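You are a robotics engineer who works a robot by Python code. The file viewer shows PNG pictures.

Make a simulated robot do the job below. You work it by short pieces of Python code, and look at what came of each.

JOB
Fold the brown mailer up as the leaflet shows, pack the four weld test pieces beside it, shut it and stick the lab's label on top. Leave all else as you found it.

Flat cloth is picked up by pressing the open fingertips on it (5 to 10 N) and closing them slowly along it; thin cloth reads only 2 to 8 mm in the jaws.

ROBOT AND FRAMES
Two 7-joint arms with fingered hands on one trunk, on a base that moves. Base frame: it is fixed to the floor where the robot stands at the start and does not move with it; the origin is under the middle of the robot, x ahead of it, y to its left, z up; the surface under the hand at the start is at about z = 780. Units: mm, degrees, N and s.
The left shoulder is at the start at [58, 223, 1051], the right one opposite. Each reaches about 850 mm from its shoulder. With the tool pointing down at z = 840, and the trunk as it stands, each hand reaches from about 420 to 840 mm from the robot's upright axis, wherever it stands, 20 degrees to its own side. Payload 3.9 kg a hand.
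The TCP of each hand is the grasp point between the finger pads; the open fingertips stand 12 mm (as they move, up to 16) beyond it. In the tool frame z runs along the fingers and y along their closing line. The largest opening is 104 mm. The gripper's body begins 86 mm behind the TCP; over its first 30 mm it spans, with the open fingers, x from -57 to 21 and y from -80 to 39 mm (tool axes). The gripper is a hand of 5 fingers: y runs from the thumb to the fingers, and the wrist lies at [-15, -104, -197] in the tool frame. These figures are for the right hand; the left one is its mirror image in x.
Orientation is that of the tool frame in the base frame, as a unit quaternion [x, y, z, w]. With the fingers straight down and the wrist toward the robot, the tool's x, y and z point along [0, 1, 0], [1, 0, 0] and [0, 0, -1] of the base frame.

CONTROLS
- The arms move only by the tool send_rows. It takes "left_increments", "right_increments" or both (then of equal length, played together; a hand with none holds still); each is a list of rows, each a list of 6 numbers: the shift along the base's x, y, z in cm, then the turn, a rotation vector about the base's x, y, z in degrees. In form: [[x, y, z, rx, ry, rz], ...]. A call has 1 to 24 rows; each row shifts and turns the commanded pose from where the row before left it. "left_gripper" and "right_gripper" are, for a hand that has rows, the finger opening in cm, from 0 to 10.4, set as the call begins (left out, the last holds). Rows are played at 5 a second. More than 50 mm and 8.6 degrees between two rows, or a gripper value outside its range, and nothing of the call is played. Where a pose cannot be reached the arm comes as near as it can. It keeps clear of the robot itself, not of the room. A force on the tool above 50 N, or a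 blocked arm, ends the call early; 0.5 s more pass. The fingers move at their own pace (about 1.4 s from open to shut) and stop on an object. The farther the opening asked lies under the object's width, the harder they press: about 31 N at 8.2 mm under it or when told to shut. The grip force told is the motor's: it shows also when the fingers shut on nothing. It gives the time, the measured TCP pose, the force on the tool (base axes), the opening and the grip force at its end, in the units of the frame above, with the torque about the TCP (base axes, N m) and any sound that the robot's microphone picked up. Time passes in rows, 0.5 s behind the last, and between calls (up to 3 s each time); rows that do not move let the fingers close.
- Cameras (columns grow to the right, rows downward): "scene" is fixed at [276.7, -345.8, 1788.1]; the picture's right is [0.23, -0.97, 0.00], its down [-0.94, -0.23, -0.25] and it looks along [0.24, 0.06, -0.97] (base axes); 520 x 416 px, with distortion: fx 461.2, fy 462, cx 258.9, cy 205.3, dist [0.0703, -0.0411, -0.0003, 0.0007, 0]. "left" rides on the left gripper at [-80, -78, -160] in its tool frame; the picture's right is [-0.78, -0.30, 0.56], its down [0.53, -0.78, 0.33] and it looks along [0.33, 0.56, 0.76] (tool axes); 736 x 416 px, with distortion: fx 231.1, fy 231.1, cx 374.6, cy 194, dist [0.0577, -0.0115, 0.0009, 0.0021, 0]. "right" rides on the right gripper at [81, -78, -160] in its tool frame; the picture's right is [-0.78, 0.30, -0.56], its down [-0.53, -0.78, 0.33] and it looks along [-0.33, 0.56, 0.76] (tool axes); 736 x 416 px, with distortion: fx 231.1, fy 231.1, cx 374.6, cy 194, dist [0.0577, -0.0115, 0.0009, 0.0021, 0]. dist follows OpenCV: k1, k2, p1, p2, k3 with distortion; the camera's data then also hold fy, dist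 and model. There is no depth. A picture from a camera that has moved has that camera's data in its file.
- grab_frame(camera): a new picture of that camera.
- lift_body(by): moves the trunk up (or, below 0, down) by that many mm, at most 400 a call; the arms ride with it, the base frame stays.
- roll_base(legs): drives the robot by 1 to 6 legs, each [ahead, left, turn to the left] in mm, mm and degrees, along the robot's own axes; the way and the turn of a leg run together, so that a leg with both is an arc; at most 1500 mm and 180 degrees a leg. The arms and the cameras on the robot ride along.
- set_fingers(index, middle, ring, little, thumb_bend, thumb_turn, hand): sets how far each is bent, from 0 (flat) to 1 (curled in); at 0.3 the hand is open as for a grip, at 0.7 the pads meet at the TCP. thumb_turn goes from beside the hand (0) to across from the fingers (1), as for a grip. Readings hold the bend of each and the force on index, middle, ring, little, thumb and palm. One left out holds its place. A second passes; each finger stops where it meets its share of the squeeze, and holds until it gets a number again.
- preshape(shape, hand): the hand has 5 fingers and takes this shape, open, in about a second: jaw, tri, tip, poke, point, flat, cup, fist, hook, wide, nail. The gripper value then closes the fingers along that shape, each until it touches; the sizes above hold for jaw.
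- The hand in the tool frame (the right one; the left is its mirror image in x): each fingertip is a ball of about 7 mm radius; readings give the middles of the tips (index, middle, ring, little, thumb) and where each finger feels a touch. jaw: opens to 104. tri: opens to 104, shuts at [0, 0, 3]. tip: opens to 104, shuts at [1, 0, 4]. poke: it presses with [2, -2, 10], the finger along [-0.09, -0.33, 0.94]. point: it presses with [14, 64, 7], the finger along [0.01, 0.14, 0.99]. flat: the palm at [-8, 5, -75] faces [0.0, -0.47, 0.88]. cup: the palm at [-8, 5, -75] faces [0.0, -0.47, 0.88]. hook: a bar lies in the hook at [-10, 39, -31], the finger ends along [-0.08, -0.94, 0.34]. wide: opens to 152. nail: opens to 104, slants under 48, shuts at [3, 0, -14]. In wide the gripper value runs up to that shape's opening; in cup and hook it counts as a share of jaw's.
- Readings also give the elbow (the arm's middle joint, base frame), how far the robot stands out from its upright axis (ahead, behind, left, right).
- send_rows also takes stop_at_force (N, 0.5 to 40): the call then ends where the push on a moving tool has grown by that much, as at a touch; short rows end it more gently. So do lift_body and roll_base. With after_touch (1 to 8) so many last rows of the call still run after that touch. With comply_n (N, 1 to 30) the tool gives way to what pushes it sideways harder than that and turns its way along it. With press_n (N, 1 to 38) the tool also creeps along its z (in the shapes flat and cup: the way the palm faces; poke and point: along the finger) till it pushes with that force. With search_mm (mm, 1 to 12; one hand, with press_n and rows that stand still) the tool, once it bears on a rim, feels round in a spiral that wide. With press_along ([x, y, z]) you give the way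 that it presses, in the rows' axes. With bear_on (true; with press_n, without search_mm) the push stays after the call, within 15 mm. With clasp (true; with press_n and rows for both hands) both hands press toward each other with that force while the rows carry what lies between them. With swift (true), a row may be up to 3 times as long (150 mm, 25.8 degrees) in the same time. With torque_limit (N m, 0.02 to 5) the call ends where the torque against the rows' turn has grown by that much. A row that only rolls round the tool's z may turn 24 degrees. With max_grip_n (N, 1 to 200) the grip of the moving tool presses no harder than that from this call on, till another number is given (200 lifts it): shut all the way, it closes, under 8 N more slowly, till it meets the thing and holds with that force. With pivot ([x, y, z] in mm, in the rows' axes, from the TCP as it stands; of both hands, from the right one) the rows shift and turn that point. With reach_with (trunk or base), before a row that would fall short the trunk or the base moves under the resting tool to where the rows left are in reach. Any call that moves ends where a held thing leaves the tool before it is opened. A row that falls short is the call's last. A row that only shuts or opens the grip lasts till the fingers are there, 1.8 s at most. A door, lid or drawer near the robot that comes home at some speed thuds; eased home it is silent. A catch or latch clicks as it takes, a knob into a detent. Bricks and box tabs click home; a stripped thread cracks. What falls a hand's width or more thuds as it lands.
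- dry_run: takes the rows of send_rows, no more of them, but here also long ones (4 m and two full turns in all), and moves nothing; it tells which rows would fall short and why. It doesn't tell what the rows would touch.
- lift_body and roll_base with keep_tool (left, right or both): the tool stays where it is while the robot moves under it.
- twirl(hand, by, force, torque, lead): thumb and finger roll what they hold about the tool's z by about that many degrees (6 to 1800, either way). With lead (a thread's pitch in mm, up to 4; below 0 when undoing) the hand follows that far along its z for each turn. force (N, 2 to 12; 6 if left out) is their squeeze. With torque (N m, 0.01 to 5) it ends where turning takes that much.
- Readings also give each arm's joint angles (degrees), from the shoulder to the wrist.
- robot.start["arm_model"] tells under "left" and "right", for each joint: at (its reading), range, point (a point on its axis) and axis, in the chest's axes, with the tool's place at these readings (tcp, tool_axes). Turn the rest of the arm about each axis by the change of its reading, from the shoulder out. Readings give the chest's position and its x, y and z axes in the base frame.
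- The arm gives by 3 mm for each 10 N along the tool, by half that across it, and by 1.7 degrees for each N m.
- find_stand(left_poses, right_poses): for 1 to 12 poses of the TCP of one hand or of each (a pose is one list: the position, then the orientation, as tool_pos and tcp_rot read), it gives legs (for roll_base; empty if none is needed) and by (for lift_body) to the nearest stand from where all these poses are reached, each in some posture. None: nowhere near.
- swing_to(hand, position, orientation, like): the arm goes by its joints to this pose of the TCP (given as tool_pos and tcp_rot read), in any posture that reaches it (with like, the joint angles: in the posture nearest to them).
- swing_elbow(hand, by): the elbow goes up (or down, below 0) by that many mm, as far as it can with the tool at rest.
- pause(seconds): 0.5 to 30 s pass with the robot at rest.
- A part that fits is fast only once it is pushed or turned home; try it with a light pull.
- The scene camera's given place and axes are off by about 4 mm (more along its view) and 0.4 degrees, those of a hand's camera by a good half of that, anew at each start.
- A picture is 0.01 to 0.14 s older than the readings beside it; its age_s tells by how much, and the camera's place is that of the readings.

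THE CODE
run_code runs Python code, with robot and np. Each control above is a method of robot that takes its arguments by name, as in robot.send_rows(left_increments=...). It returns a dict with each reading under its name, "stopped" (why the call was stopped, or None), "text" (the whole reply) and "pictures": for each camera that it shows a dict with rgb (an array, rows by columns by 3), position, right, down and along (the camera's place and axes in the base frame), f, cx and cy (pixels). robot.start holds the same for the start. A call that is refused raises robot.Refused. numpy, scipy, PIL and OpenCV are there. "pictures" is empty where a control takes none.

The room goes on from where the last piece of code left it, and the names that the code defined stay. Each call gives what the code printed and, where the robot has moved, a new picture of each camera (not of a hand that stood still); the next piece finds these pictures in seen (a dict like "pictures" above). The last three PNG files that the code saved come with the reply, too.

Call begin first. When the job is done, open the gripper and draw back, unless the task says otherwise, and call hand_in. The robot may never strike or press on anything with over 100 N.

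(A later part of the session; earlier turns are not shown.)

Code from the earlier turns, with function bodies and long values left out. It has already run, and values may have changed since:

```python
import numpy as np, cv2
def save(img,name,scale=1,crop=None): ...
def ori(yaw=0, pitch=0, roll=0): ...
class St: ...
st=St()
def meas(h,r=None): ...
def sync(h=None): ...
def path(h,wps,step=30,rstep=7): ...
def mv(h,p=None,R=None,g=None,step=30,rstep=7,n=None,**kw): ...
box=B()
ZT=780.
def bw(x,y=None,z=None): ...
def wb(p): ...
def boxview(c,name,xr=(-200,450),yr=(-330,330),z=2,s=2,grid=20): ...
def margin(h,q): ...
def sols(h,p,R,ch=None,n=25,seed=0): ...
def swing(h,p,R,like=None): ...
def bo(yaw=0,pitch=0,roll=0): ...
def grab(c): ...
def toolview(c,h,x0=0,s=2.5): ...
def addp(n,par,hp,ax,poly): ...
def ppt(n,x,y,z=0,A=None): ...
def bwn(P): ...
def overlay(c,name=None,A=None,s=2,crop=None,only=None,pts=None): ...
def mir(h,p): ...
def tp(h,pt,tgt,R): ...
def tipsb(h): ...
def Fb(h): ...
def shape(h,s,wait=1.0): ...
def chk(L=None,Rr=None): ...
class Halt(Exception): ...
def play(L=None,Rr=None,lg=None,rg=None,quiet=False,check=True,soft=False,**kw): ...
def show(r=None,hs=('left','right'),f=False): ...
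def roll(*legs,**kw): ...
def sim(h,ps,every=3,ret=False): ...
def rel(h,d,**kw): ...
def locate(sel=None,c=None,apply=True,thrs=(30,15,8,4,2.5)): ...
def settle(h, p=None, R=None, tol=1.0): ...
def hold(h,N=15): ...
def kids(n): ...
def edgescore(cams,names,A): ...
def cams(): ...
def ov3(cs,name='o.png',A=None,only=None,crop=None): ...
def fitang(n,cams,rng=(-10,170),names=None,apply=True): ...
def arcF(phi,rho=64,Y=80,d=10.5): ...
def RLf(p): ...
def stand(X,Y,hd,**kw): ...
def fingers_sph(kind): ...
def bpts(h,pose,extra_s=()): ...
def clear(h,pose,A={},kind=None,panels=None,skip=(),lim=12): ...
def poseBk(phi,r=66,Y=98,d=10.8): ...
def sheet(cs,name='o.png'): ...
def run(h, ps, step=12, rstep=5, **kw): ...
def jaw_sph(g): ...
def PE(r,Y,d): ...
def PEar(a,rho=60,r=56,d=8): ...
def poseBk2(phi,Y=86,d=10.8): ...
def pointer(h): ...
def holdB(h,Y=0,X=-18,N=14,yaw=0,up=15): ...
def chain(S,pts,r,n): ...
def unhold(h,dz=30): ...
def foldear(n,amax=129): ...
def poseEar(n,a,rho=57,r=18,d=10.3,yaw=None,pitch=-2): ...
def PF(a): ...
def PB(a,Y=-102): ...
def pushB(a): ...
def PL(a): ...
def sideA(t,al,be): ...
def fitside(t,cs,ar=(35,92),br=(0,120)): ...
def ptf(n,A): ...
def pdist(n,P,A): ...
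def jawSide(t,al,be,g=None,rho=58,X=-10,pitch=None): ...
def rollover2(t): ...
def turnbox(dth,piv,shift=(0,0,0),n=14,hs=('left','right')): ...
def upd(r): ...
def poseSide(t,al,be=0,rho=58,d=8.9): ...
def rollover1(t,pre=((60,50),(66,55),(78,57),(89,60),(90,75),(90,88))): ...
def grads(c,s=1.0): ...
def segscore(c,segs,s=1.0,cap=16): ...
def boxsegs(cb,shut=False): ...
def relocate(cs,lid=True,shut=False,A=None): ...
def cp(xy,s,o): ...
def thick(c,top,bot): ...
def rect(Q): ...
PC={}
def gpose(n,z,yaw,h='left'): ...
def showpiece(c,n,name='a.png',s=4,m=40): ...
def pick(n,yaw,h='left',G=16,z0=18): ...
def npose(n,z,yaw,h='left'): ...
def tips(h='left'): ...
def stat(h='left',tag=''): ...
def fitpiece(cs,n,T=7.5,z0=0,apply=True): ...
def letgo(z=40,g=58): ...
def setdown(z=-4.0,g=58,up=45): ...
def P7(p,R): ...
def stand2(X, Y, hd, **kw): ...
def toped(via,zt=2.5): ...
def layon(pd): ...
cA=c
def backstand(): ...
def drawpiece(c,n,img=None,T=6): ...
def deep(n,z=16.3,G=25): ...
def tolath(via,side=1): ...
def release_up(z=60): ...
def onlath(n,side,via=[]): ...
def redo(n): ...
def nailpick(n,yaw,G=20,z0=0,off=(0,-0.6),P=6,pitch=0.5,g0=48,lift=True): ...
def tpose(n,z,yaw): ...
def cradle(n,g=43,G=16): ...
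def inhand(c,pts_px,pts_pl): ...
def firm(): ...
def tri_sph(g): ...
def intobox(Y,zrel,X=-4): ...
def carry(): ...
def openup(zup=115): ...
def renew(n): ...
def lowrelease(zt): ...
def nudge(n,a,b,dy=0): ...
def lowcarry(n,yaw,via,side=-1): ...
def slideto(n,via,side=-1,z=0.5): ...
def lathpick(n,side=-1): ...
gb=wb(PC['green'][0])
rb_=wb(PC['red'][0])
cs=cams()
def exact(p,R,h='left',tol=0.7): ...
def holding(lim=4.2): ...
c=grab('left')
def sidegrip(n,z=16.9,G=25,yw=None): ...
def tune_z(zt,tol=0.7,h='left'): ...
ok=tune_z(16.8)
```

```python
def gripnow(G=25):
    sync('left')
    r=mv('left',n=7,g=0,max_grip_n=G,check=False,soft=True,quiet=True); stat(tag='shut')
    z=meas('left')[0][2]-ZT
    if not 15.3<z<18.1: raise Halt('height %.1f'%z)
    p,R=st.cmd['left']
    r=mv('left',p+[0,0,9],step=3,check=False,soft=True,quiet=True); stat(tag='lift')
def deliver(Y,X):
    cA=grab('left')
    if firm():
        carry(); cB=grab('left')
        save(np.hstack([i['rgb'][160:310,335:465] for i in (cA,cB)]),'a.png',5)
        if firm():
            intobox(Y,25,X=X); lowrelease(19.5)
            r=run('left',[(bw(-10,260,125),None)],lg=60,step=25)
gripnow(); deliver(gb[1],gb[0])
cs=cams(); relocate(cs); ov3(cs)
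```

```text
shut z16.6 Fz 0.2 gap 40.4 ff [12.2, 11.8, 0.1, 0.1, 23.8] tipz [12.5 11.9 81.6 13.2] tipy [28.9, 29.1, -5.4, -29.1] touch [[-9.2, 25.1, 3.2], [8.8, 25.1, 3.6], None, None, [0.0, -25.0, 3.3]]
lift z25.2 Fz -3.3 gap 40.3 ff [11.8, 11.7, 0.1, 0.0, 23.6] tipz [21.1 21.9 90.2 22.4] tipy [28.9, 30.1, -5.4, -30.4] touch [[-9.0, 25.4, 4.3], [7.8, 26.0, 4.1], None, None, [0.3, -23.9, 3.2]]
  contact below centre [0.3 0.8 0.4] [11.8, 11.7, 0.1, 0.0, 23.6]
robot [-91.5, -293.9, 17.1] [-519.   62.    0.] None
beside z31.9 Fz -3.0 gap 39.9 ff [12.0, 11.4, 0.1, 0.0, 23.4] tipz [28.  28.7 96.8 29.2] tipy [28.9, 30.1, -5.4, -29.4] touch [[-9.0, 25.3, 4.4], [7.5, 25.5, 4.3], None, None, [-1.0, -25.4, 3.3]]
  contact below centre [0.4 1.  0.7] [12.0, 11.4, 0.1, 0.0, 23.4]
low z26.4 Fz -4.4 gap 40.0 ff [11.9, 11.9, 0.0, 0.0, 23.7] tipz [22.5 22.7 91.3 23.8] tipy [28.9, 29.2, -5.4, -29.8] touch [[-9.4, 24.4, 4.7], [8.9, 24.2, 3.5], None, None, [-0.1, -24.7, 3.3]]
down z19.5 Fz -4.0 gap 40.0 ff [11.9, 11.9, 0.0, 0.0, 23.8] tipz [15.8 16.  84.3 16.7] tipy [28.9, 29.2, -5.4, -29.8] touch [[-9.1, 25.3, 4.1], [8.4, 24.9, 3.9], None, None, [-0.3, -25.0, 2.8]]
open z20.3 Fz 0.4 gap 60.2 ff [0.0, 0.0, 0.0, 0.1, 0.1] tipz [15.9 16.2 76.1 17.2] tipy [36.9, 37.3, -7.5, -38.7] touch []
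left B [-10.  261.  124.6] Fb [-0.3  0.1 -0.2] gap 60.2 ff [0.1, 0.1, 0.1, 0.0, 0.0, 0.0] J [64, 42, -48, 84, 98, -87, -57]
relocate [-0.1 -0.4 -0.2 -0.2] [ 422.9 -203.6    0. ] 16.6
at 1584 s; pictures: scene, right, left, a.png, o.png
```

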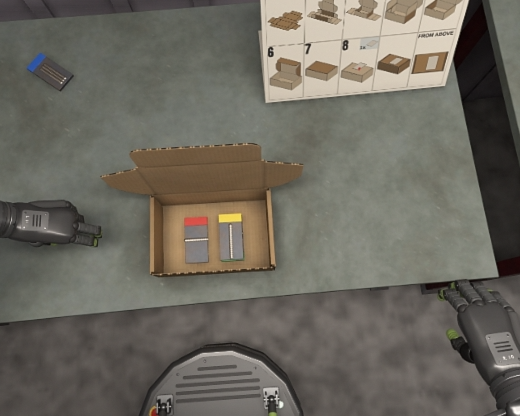

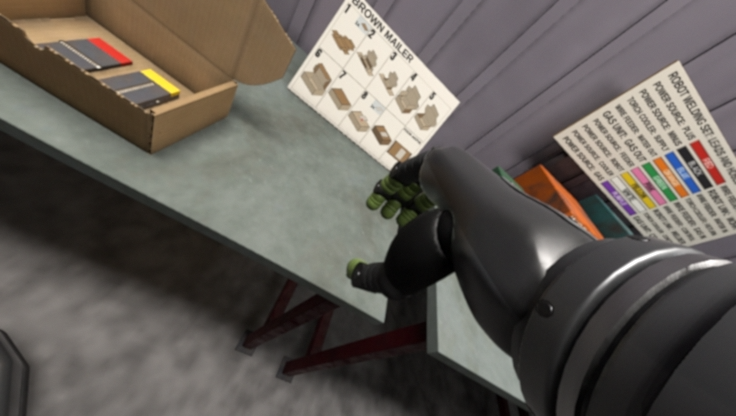

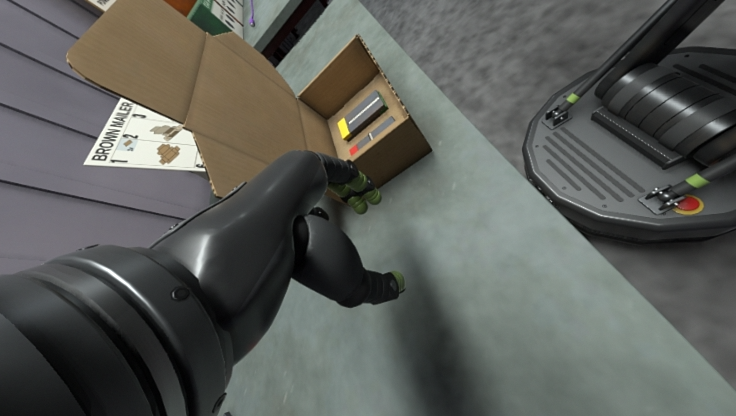

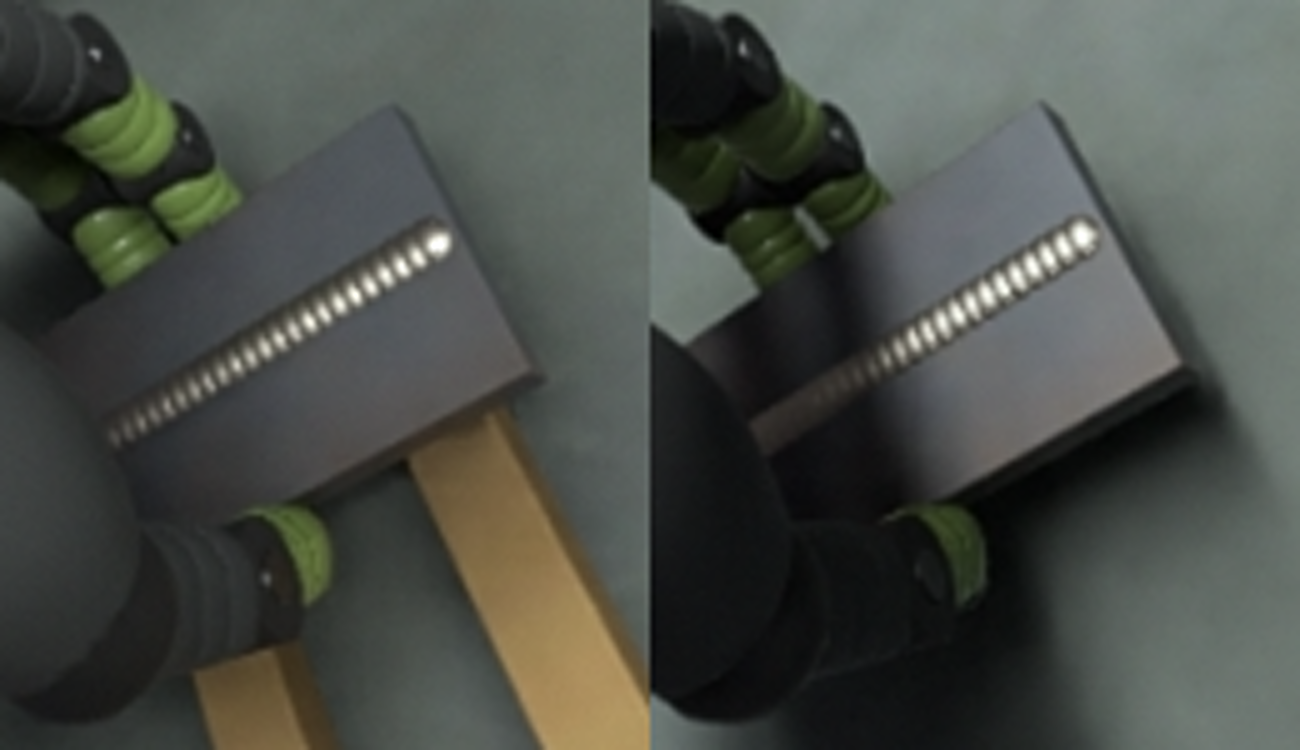

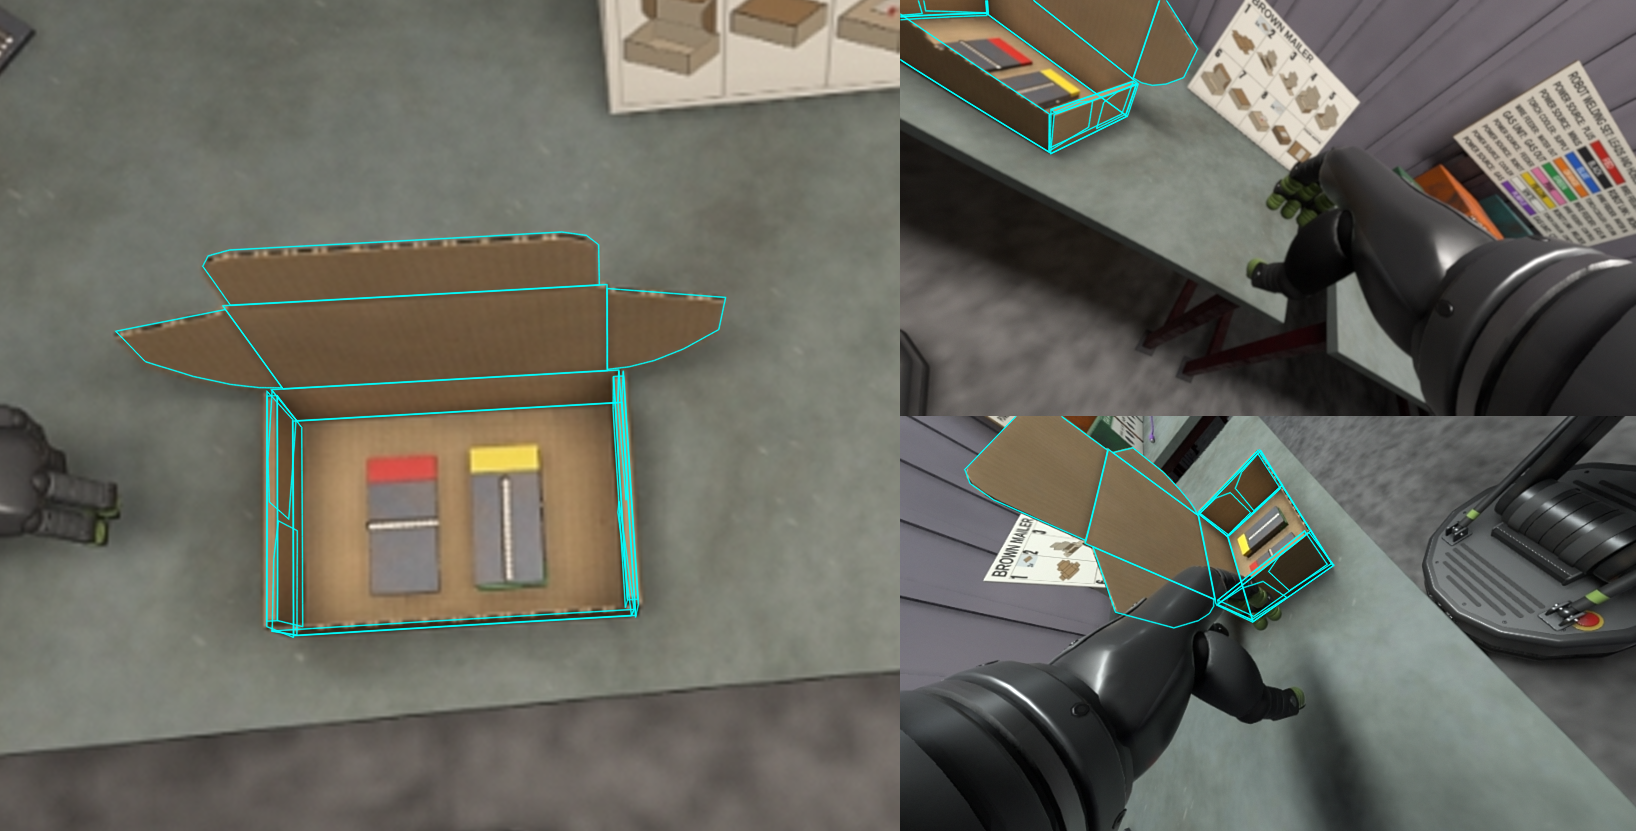

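```python
shape('left','nail',0.5); mv('left',n=2,g=56,quiet=True)
r=run('left',[(bw(-7,320,125),None),(bw(90,450,110),bo(-50,0))],step=25,quiet=True)
stand2(-380,200,-33,keep_tool='left'); show()
yb=PC['blue'][1]+90
via=[(bw(340,470,2.5),bo(-20,0.5))]
print(chk(path('left',[npose('blue',45,yb),npose('blue',-7,yb)]+via+[(bw(248,555,-4),bo(1.6)),(bw(248,655,19),None),(bw(248,655,70),None),(bw(248,655,7),None)],25,7),None))
r=run('left',[npose('blue',60,yb)],step=25,lg=56); settle('left')
c=grab('left'); fitpiece([c],'blue'); showpiece(c,'blue'); print(wb(PC['blue'][0]),PC['blue'][1]-box.th)
```

```text
robot [6.7, -121.0, -16.6] [-375.  198.    0.] None
left B [ 87.6 454.7 108.3] Fb [ 0.1 -0.8 -0.2] gap 55.4 ff [0.0, 0.0, 0.0, 0.0, 0.0, 0.0] J [34, 129, -73, 128, 155, -12, -67]
right B [-350.4 -349.   252. ] Fb [0.1 0.3 0.2] gap 45.7 ff [0.0, 0.0, 0.0, 0.1, 0.0, 0.0] J [60, 129, -60, 132, 104, -26, 4]
True
left B [422.8 376.9  61.1] Fb [ 0.8 -1.1 -0.1] gap 55.4 ff [0.0, 0.0, 0.0, 0.1, 0.1, 0.1] J [55, 58, -33, 49, 77, -61, -29]
fit blue [1.  1.3 1.4]
[421.94186983 377.12251994   7.5       ] -127.673172649927
at 1605 s; pictures: scene, right, left, a.png
```

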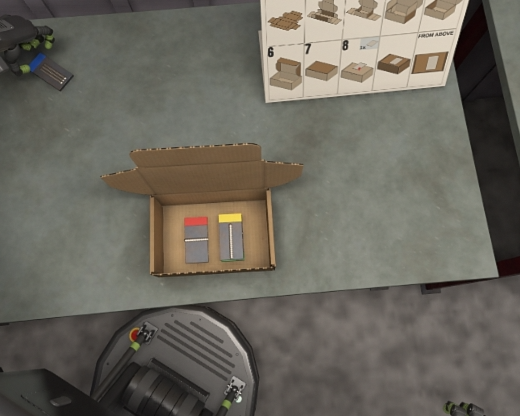

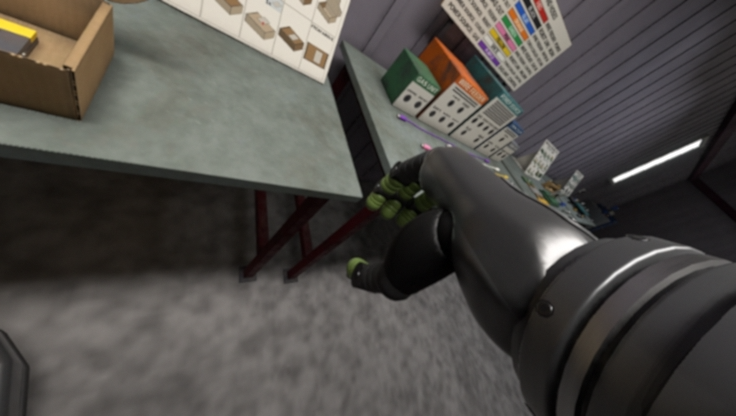

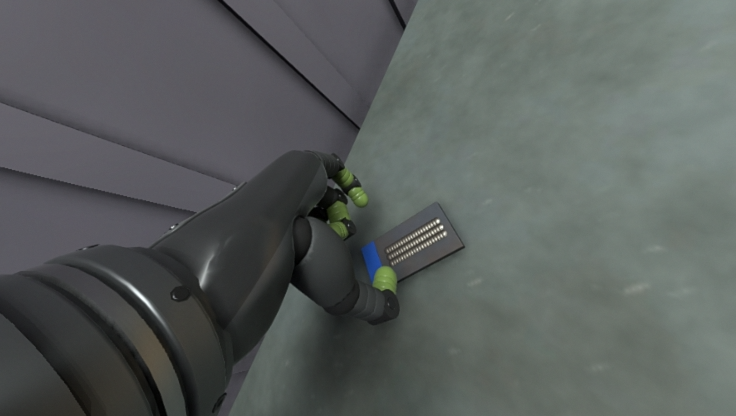

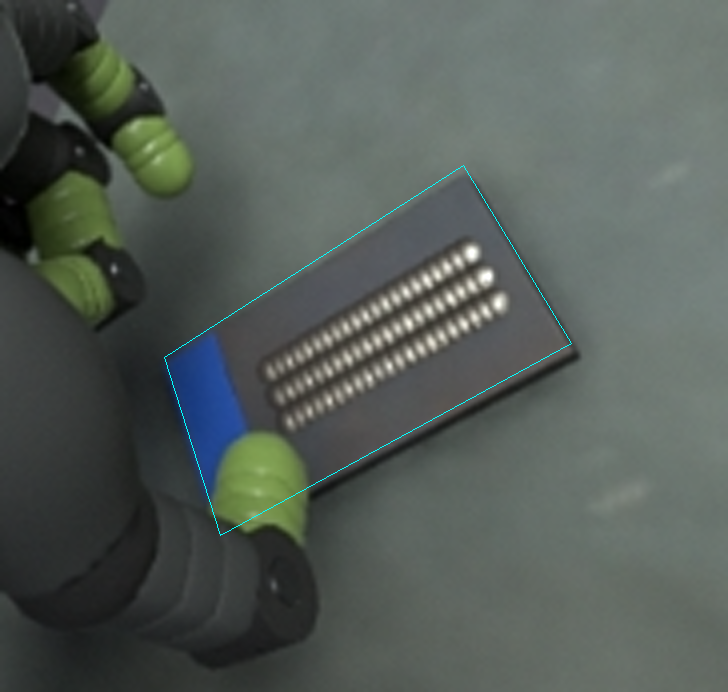

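```python
yb=PC['blue'][1]+90
print(np.round(wb(st.r['left_elbow'])))
nailpick('blue',yb,off=(0,-1.3),lift=False,P=5)
p,R=st.cmd['left']; r=mv('left',p+[0,0,4],step=1.3,check=False,soft=True,quiet=True); stat(tag='lift')
ok=slideto('blue',via,z=-4)
c=redo('blue')
run('left',[npose('blue',70,PC['blue'][1]-90)],quiet=True); settle('left'); c2=grab('left'); boxview(c2,'t.png',xr=(200,300),yr=(480,640),z=8,s=6,grid=10); print(wb(PC['blue'][0]),PC['blue'][1]-box.th)
```

```text
[ 54. 511. 249.]
above z13.7 Fz 0.0 gap 47.1 ff [0.0, 0.0, 0.0, 0.0, 0.1] tipz [27.9 60.5 68.4 27.6] tipy [31.3, -2.5, -7.5, -32.2] touch []
down z-3.2 Fz 0.9 gap 47.6 ff [1.2, 0.1, 0.0, 0.0, 0.1] tipz [11.  43.6 51.5 10.7] tipy [31.3, -2.5, -7.5, -32.2] touch [[-0.9, 26.2, -12.1], None, None, None, None]
press z-6.0 Fz 4.8 gap 47.7 ff [1.7, 0.0, 0.1, 0.1, 4.3] tipz [ 8.3 40.8 48.7  7. ] tipy [32.1, -2.5, -7.5, -30.9] touch [[-1.4, 25.8, -14.0], None, None, None, [1.5, -26.1, -6.9]]
shut z-6.5 Fz 5.7 gap 44.0 ff [18.5, 0.0, 0.1, 0.1, 23.3] tipz [ 7.8 51.1 57.2  8.2] tipy [30.5, -3.0, -6.3, -28.7] touch [[-0.3, 25.8, -12.4], None, None, None, [-0.2, -24.1, -10.9]]
press z-6.5 Fz 6.2 gap 44.0 ff [18.3, 0.0, 0.0, 0.0, 23.2] tipz [ 7.8 52.7 59.4  8.2] tipy [30.5, -2.1, -3.7, -28.7] touch [[-0.1, 25.2, -12.8], None, None, None, [-0.1, -23.7, -10.1]]
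lift z-5.8 Fz -2.4 gap 43.6 ff [17.9, 0.0, 0.0, 0.0, 19.4] tipz [ 8.4 53.4 60.1  8.4] tipy [30.5, -2.1, -3.7, -28.2] touch [[-0.3, 25.5, -12.6], None, None, None, [0.5, -24.0, -10.8]]
None
carried z-0.4 Fz -3.2 gap 45.6 ff [21.1, 0.1, 0.0, 0.0, 21.1] tipz [12.2 58.8 65.6 12.4] tipy [30.0, -2.1, -3.7, -28.3] touch [[0.4, 27.4, -12.3], None, None, None, [-0.4, -23.2, -11.0]]
fit blue [ 2.9 -0.8  0.6]
[253.09485452 555.3884016    7.5       ] 92.40874122687728
at 1626 s; pictures: scene, left, t.png
```

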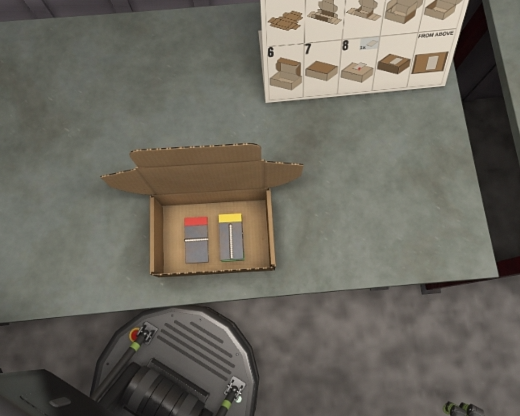

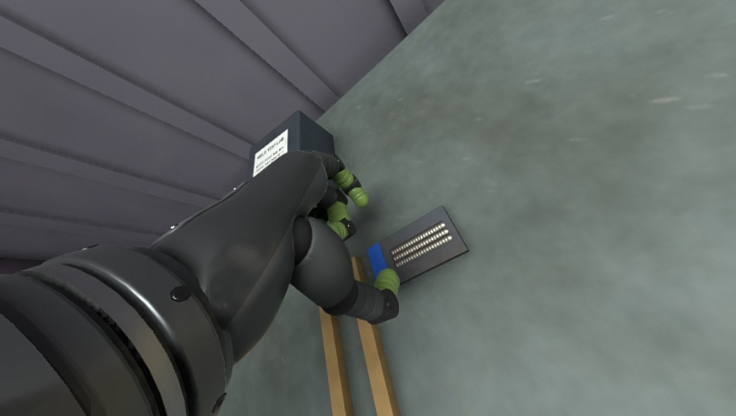

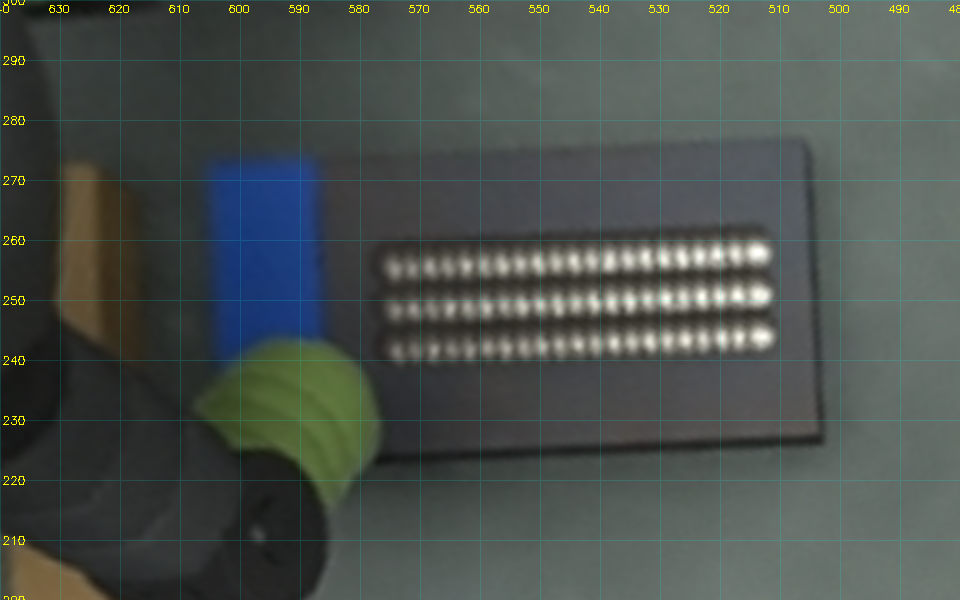

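```python
stand(-445,320,0,keep_tool='left'); show()
upd(robot.swing_elbow(hand='left',by=80)); sync('left'); print(st.r['left_joint angles'],np.round(wb(st.r['left_elbow'])))
PC['blue']=(bw(251.5,555.2,7.5),box.th+92.3)
ok=lathpick('blue'); print(ok)
c=grab('left'); boxview(c,'t.png',xr=(160,330),yr=(480,730),z=19,s=3.5,grid=10)
```

```text
| cut short: leg 2
robot [-93.3, -22.4, 3.8] [-443.  321.    0.] None
left B [254.6 553.1  70.3] Fb [ 0.2 -1.2 -0.1] gap 58.1 ff [0.0, 0.0, 0.0, 0.0, 0.1, 0.0] J [-62, 144, 25, 76, 86, -25, 64]
right B [-225.1 -184.7  250.1] Fb [ 0.2 -0.4  0.1] gap 45.7 ff [0.1, 0.0, 0.1, 0.0, 0.0, 0.1] J [61, 130, -60, 132, 105, -27, 3]
[-60.9, 145.5, 22.3, 75.6, 87.7, -22.8, 64.9] [-77. 650. 452.]
DRY: left hand would fall short: row 6 (row 6: joint 1, 2 at its end (1 is at the shoulder); short by 11.0 mm and 0.0 degrees; another posture of the arm reaches the last pose; with reach_with the robot looks for a place from which the rows are in reach)
left fingertips at the last pose, as now bent (base frame): [[536.0, 412.0, 799.0], [496.0, 408.0, 839.0], [487.0, 422.0, 847.0], [482.0, 432.0, 854.0], [468.0, 388.0, 799.0]]
Traceback (most recent call last):
  File "code139", line 2, in lathpick
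    nailpick(n,PC[n][1]-90,off=(-0.5,-1.3),lift=False,P=5)
    ~~~~~~~~^^^^^^^^^^^^^^^^^^^^^^^^^^^^^^^^^^^^^^^^^^^^^^
  File "code130", line 8, in nailpick
    run('left',[(p+[0,0,4],R)],step=10,lg=g0,quiet=True); upd(robot.pause(seconds=0.5)); settle('left'); stat(tag='above')
    ~~~^^^^^^^^^^^^^^^^^^^^^^^^^^^^^^^^^^^^^^^^^^^^^^^^^
  File "code43", line 6, in run
    r=play(L=ps if h=='left' else None,Rr=ps if h=='right' else None,soft=True,**kw)
  File "code21", line 13, in play
    if check and not chk(L,Rr): raise Halt('dry run failed')
                                ^^^^^^^^^^^^^^^^^^^^^^^^^^^^
Halt: dry run failed
at 1633 s; pictures: scene, right
```

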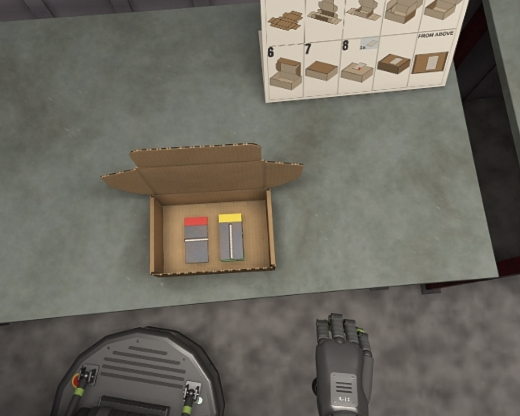

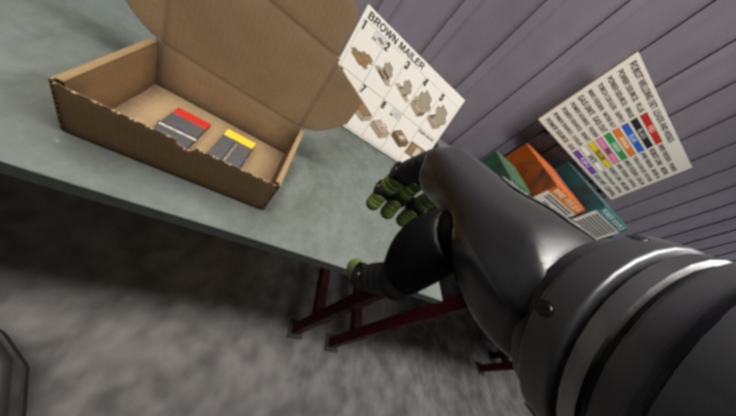

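```python
run('left',[(bw(220,553,160),None),(bw(80,560,250),bo(-10,0))],step=25)
print(st.r['left_joint angles'])
p,R=bw(60,560,250),bo(-10,0)
for q,pts in sols('left',p,R): print(np.round(q),np.round(margin('left',q).min()),np.round(wb(pts[3])))
```

```text
left B [ 77.9 559.9 248.3] Fb [ 0.1 -0.3  0.5] gap 58.1 ff [0.1, 0.1, 0.0, 0.0, 0.0, 0.1] J [-13, 118, 19, 117, 86, -50, 49]
[-13.3, 118.5, 19.3, 117.4, 86.4, -49.8, 49.2]
[  91.   78.  -67.  121. -107.   81. -135.] 23.0 [-213.  824.  354.]
[  -8.  119.   16.  121.  -94.   50. -129.] 23.0 [-253.  801.  506.]
[ 83.  77. -58. 121.  72. -83.  45.] 23.0 [-210.  822.  344.]
[-12. 114.  22. 121.  84. -56.  51.] 23.0 [-248.  811.  481.]
[150. -21. 134. 121. -87. -48. -92.] 2.0 [-207.  393.  602.]
at 1636 s; pictures: scene, left
```

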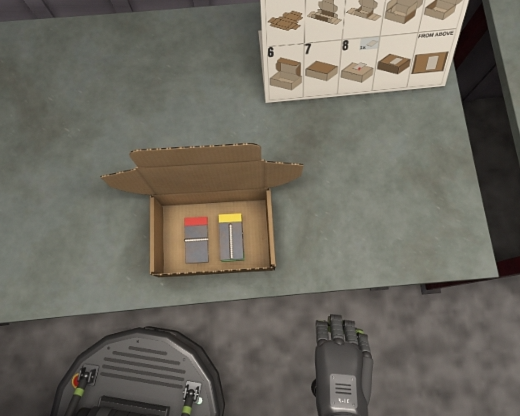

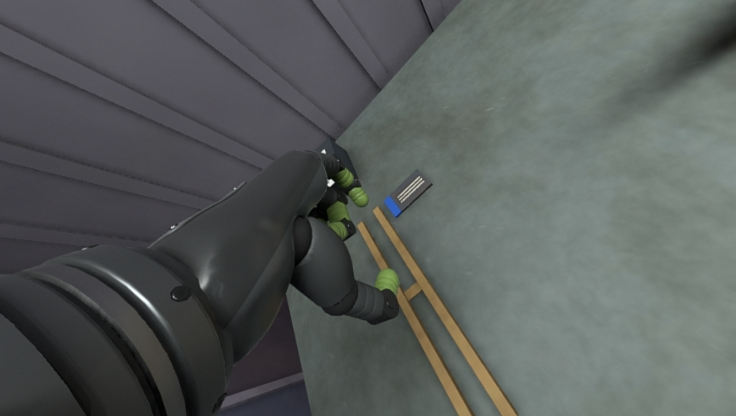

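```python
swing('left',p,R,like=[110,72,-90,121,74,-75,42])
stand(-445,320,0); show()
run('left',[(bw(200,555,150),bo(2,0)),npose('blue',70,PC['blue'][1]-90)],step=25); settle('left')
c2=grab('left'); boxview(c2,'a.png',xr=(200,300),yr=(480,640),z=8,s=6,grid=10)
ok=lathpick('blue'); print(ok)
c=grab('left'); boxview(c,'t.png',xr=(160,330),yr=(480,730),z=19,s=3.5,grid=10)
```

```text
left B [ 61.2 559.5 252.2] Fb [ 0.2 -0.6  2.5] gap 58.1 ff [0.1, 0.0, 0.1, 0.0, 0.0, 0.0] J [101, 79, -79, 121, 74, -78, 46]
  J [101.0, 78.9, -78.7, 121.0, 74.5, -78.2, 45.5]
robot [-97.8, -20.6, 16.9] [-447.  324.    0.] None
left B [ -8.5 665.  252.7] Fb [-0.1 -0.4 -0.6] gap 58.1 ff [0.0, 0.0, 0.0, 0.0, 0.0, 0.0] J [101, 79, -78, 121, 75, -79, 45]
right B [-123.6 -125.4  251.4] Fb [-0.4  0.4  0. ] gap 45.7 ff [0.0, 0.0, 0.0, 0.0, 0.1, 0.1] J [61, 130, -60, 132, 106, -27, 3]
left B [252.2 555.5  67.7] Fb [ 0.5 -0.   0.3] gap 58.1 ff [0.0, 0.0, 0.0, 0.0, 0.0, 0.0] J [84, 30, -86, 58, 61, -53, 38]
above z13.6 Fz 0.0 gap 48.2 ff [0.1, 0.0, 0.0, 0.0, 0.0] tipz [28.  60.  68.7 27.2] tipy [30.5, -4.0, -7.2, -31.9] touch []
down z-0.9 Fz 0.0 gap 48.2 ff [0.1, 0.0, 0.0, 0.1, 0.1] tipz [13.5 45.5 54.2 12.7] tipy [30.5, -4.0, -7.2, -31.9] touch []
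press z-6.4 Fz 4.0 gap 48.2 ff [0.4, 0.0, 0.0, 0.1, 5.0] tipz [ 8.  40.  48.7  7.4] tipy [30.5, -4.0, -7.2, -32.5] touch [[-0.6, 24.8, -14.2], None, None, None, [1.8, -26.0, -7.9]]
shut z-6.8 Fz 5.5 gap 44.2 ff [18.7, 0.1, 0.0, 0.1, 22.6] tipz [ 7.1 48.8 55.9  7. ] tipy [30.0, -3.9, -7.5, -29.2] touch [[0.0, 26.1, -11.0], None, None, None, [0.3, -23.6, -10.1]]
press z-6.8 Fz 5.8 gap 44.2 ff [18.7, 0.0, 0.0, 0.0, 23.7] tipz [ 7.1 52.3 58.7  7. ] tipy [30.0, -3.5, -4.8, -29.2] touch [[0.1, 25.8, -12.4], None, None, None, [2.0, -23.8, -11.0]]
  off cmd left [ 2.2  0.8 -4.7] 0.2
lift z-0.5 Fz -2.9 gap 43.4 ff [18.0, 0.0, 0.0, 0.0, 18.1] tipz [13.4 58.6 65.  13. ] tipy [30.0, -3.5, -4.8, -28.9] touch [[0.1, 25.8, -11.9], None, None, None, [0.3, -24.3, -11.6]]
contact below centre [1.8 2.1]
None
 z9.6 Fz -3.5 gap 43.4 ff [18.0, 0.0, 0.0, 0.0, 18.1] tipz [23.5 68.7 75.1 23.1] tipy [30.0, -3.5, -4.8, -28.9] touch [[0.2, 26.6, -11.9], None, None, None, [0.1, -23.9, -12.1]]
open z12.6 Fz -0.4 gap 58.3 ff [0.1, 0.0, 0.1, 0.0, 0.1] tipz [19.7 59.1 69.3 19. ] tipy [35.6, -3.3, -6.6, -37.1] touch []
True
at 1664 s; pictures: scene, right, left, a.png, t.png
```

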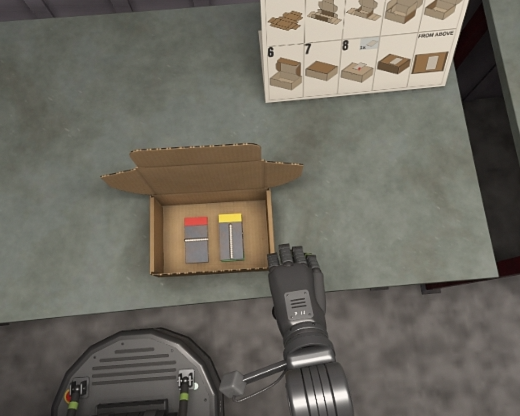

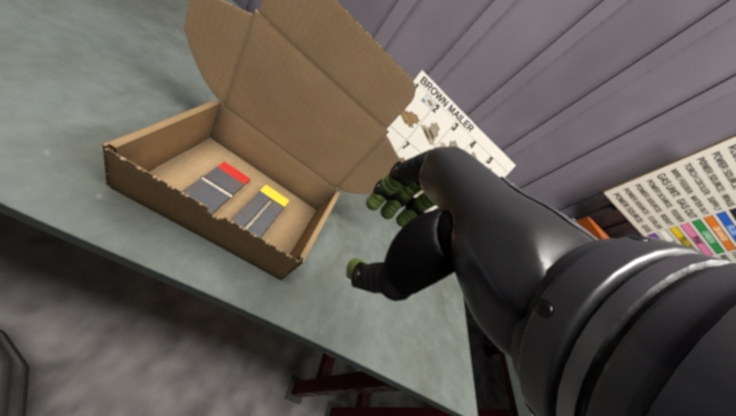

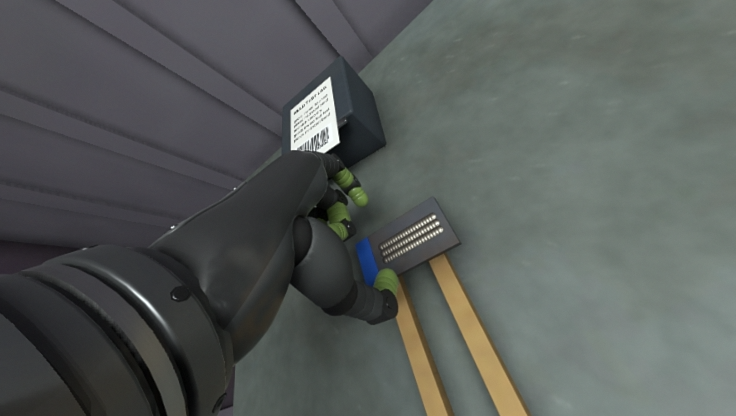

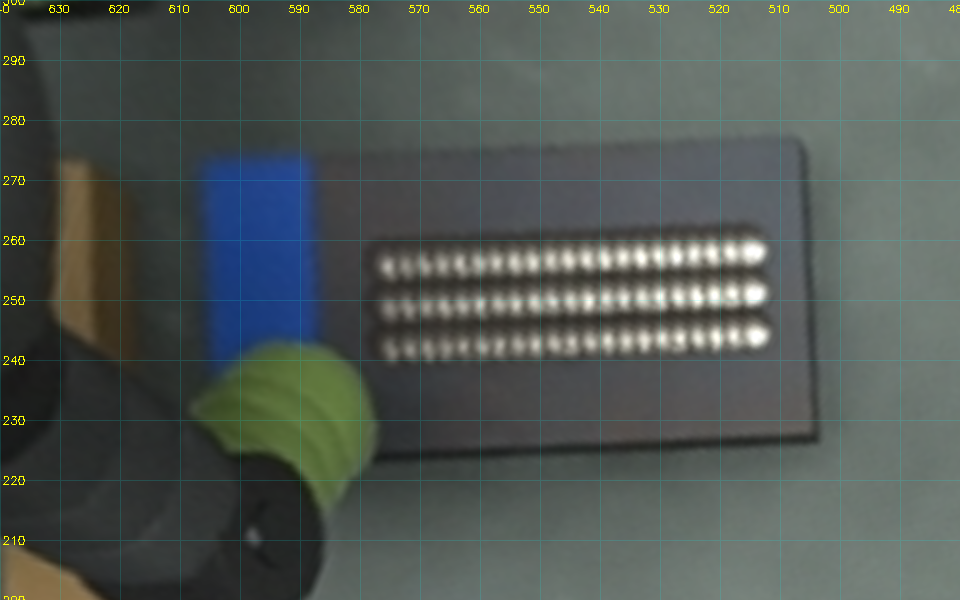

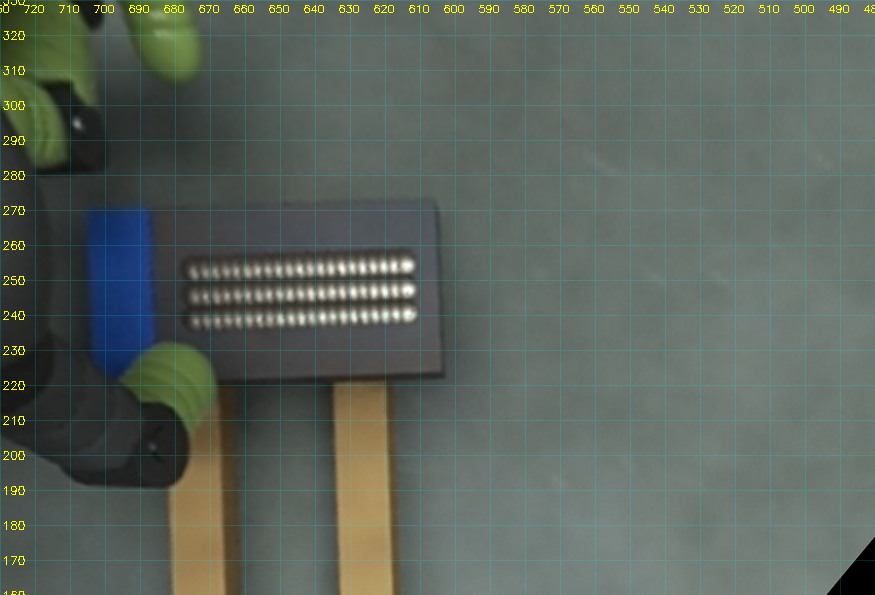

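```python
shape('left','tri',0.5)
PC['blue']=(bw(247,654.3,19),box.th+91.8)
q=tpose('blue',17.5,box.th+1.8); q=(q[0],ori(box.th+1.8,0.2))
run('left',[(q[0]+[0,0,16],q[1])],step=10,lg=64,quiet=True); settle('left')
mv('left',*q,step=4,quiet=True,check=False); settle('left')
if tune_z(16.8):
    print(wb(meas('left')[0])); gripnow(); deliver(rb_[1],rb_[0])
cs=cams(); relocate(cs); ov3(cs)
```

```text
off cmd left [-2.9  2.7  0.7] 0.4
18.3 17.1 
[247.49035303 652.90506346  17.1       ]
shut z17.0 Fz 0.1 gap 39.8 ff [12.6, 11.4, 0.0, 0.0, 24.7] tipz [13.2 13.2 80.8 13.4] tipy [28.0, 28.3, -5.7, -29.6] touch [[-8.2, 23.8, 4.0], [8.3, 24.6, 4.3], None, None, [0.3, -25.4, 3.1]]
lift z24.0 Fz -3.6 gap 39.7 ff [12.5, 11.6, 0.1, 0.0, 24.2] tipz [20.2 20.2 90.6 20.4] tipy [28.0, 28.3, -3.7, -29.6] touch [[-8.0, 24.6, 4.4], [7.5, 24.2, 3.8], None, None, [-0.2, -25.8, 3.3]]
  contact below centre [ 0.5 -0.1 -0.2] [12.5, 11.6, 0.1, 0.0, 24.2]
robot [-83.7, -294.9, 17.2] [-512.   57.    0.] None
beside z30.7 Fz -3.6 gap 38.8 ff [12.3, 11.8, 0.0, 0.0, 24.1] tipz [27.6 26.9 97.1 26.9] tipy [27.9, 28.4, -3.7, -31.4] touch [[-9.2, 24.6, 3.5], [9.3, 24.6, 3.5], None, None, [0.2, -25.8, 2.8]]
  contact below centre [ 0.  -0.5 -0.7] [12.3, 11.8, 0.0, 0.0, 24.1]
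low z24.0 Fz -2.8 gap 38.7 ff [12.0, 12.2, 0.0, 0.0, 24.4] tipz [20.7 20.2 90.5 20.3] tipy [27.9, 28.4, -3.7, -31.4] touch [[-9.0, 23.8, 4.0], [9.2, 23.9, 4.1], None, None, [-0.6, -25.6, 3.1]]
down z19.2 Fz -3.2 gap 37.9 ff [11.8, 12.9, 0.0, 0.0, 24.7] tipz [15.5 15.4 85.7 16.7] tipy [27.8, 28.4, -3.7, -32.0] touch [[-7.7, 23.6, 3.6], [7.6, 23.3, 4.1], None, None, [0.4, -25.9, 2.6]]
open z19.6 Fz 1.1 gap 60.4 ff [0.0, 0.4, 0.0, 0.1, 0.0] tipz [15.2 15.6 74.2 16.1] tipy [37.2, 36.7, -7.0, -37.6] touch [None, [8.1, 50.0, -0.3], None, None, None]
left B [-12.5 259.6 121.3] Fb [-1.5  0.5 -0.1] gap 60.9 ff [0.0, 0.0, 0.0, 0.0, 0.1, 0.0] J [81, 49, -75, 84, 113, -74, -60]
  off cmd left [-2.3 -1.1 -3.7] 0.2
relocate [-0.7 -0.3  0.1 -0.1] [ 422.2 -203.9    0. ] 16.7
at 1696 s; pictures: scene, right, left, a.png, o.png
```

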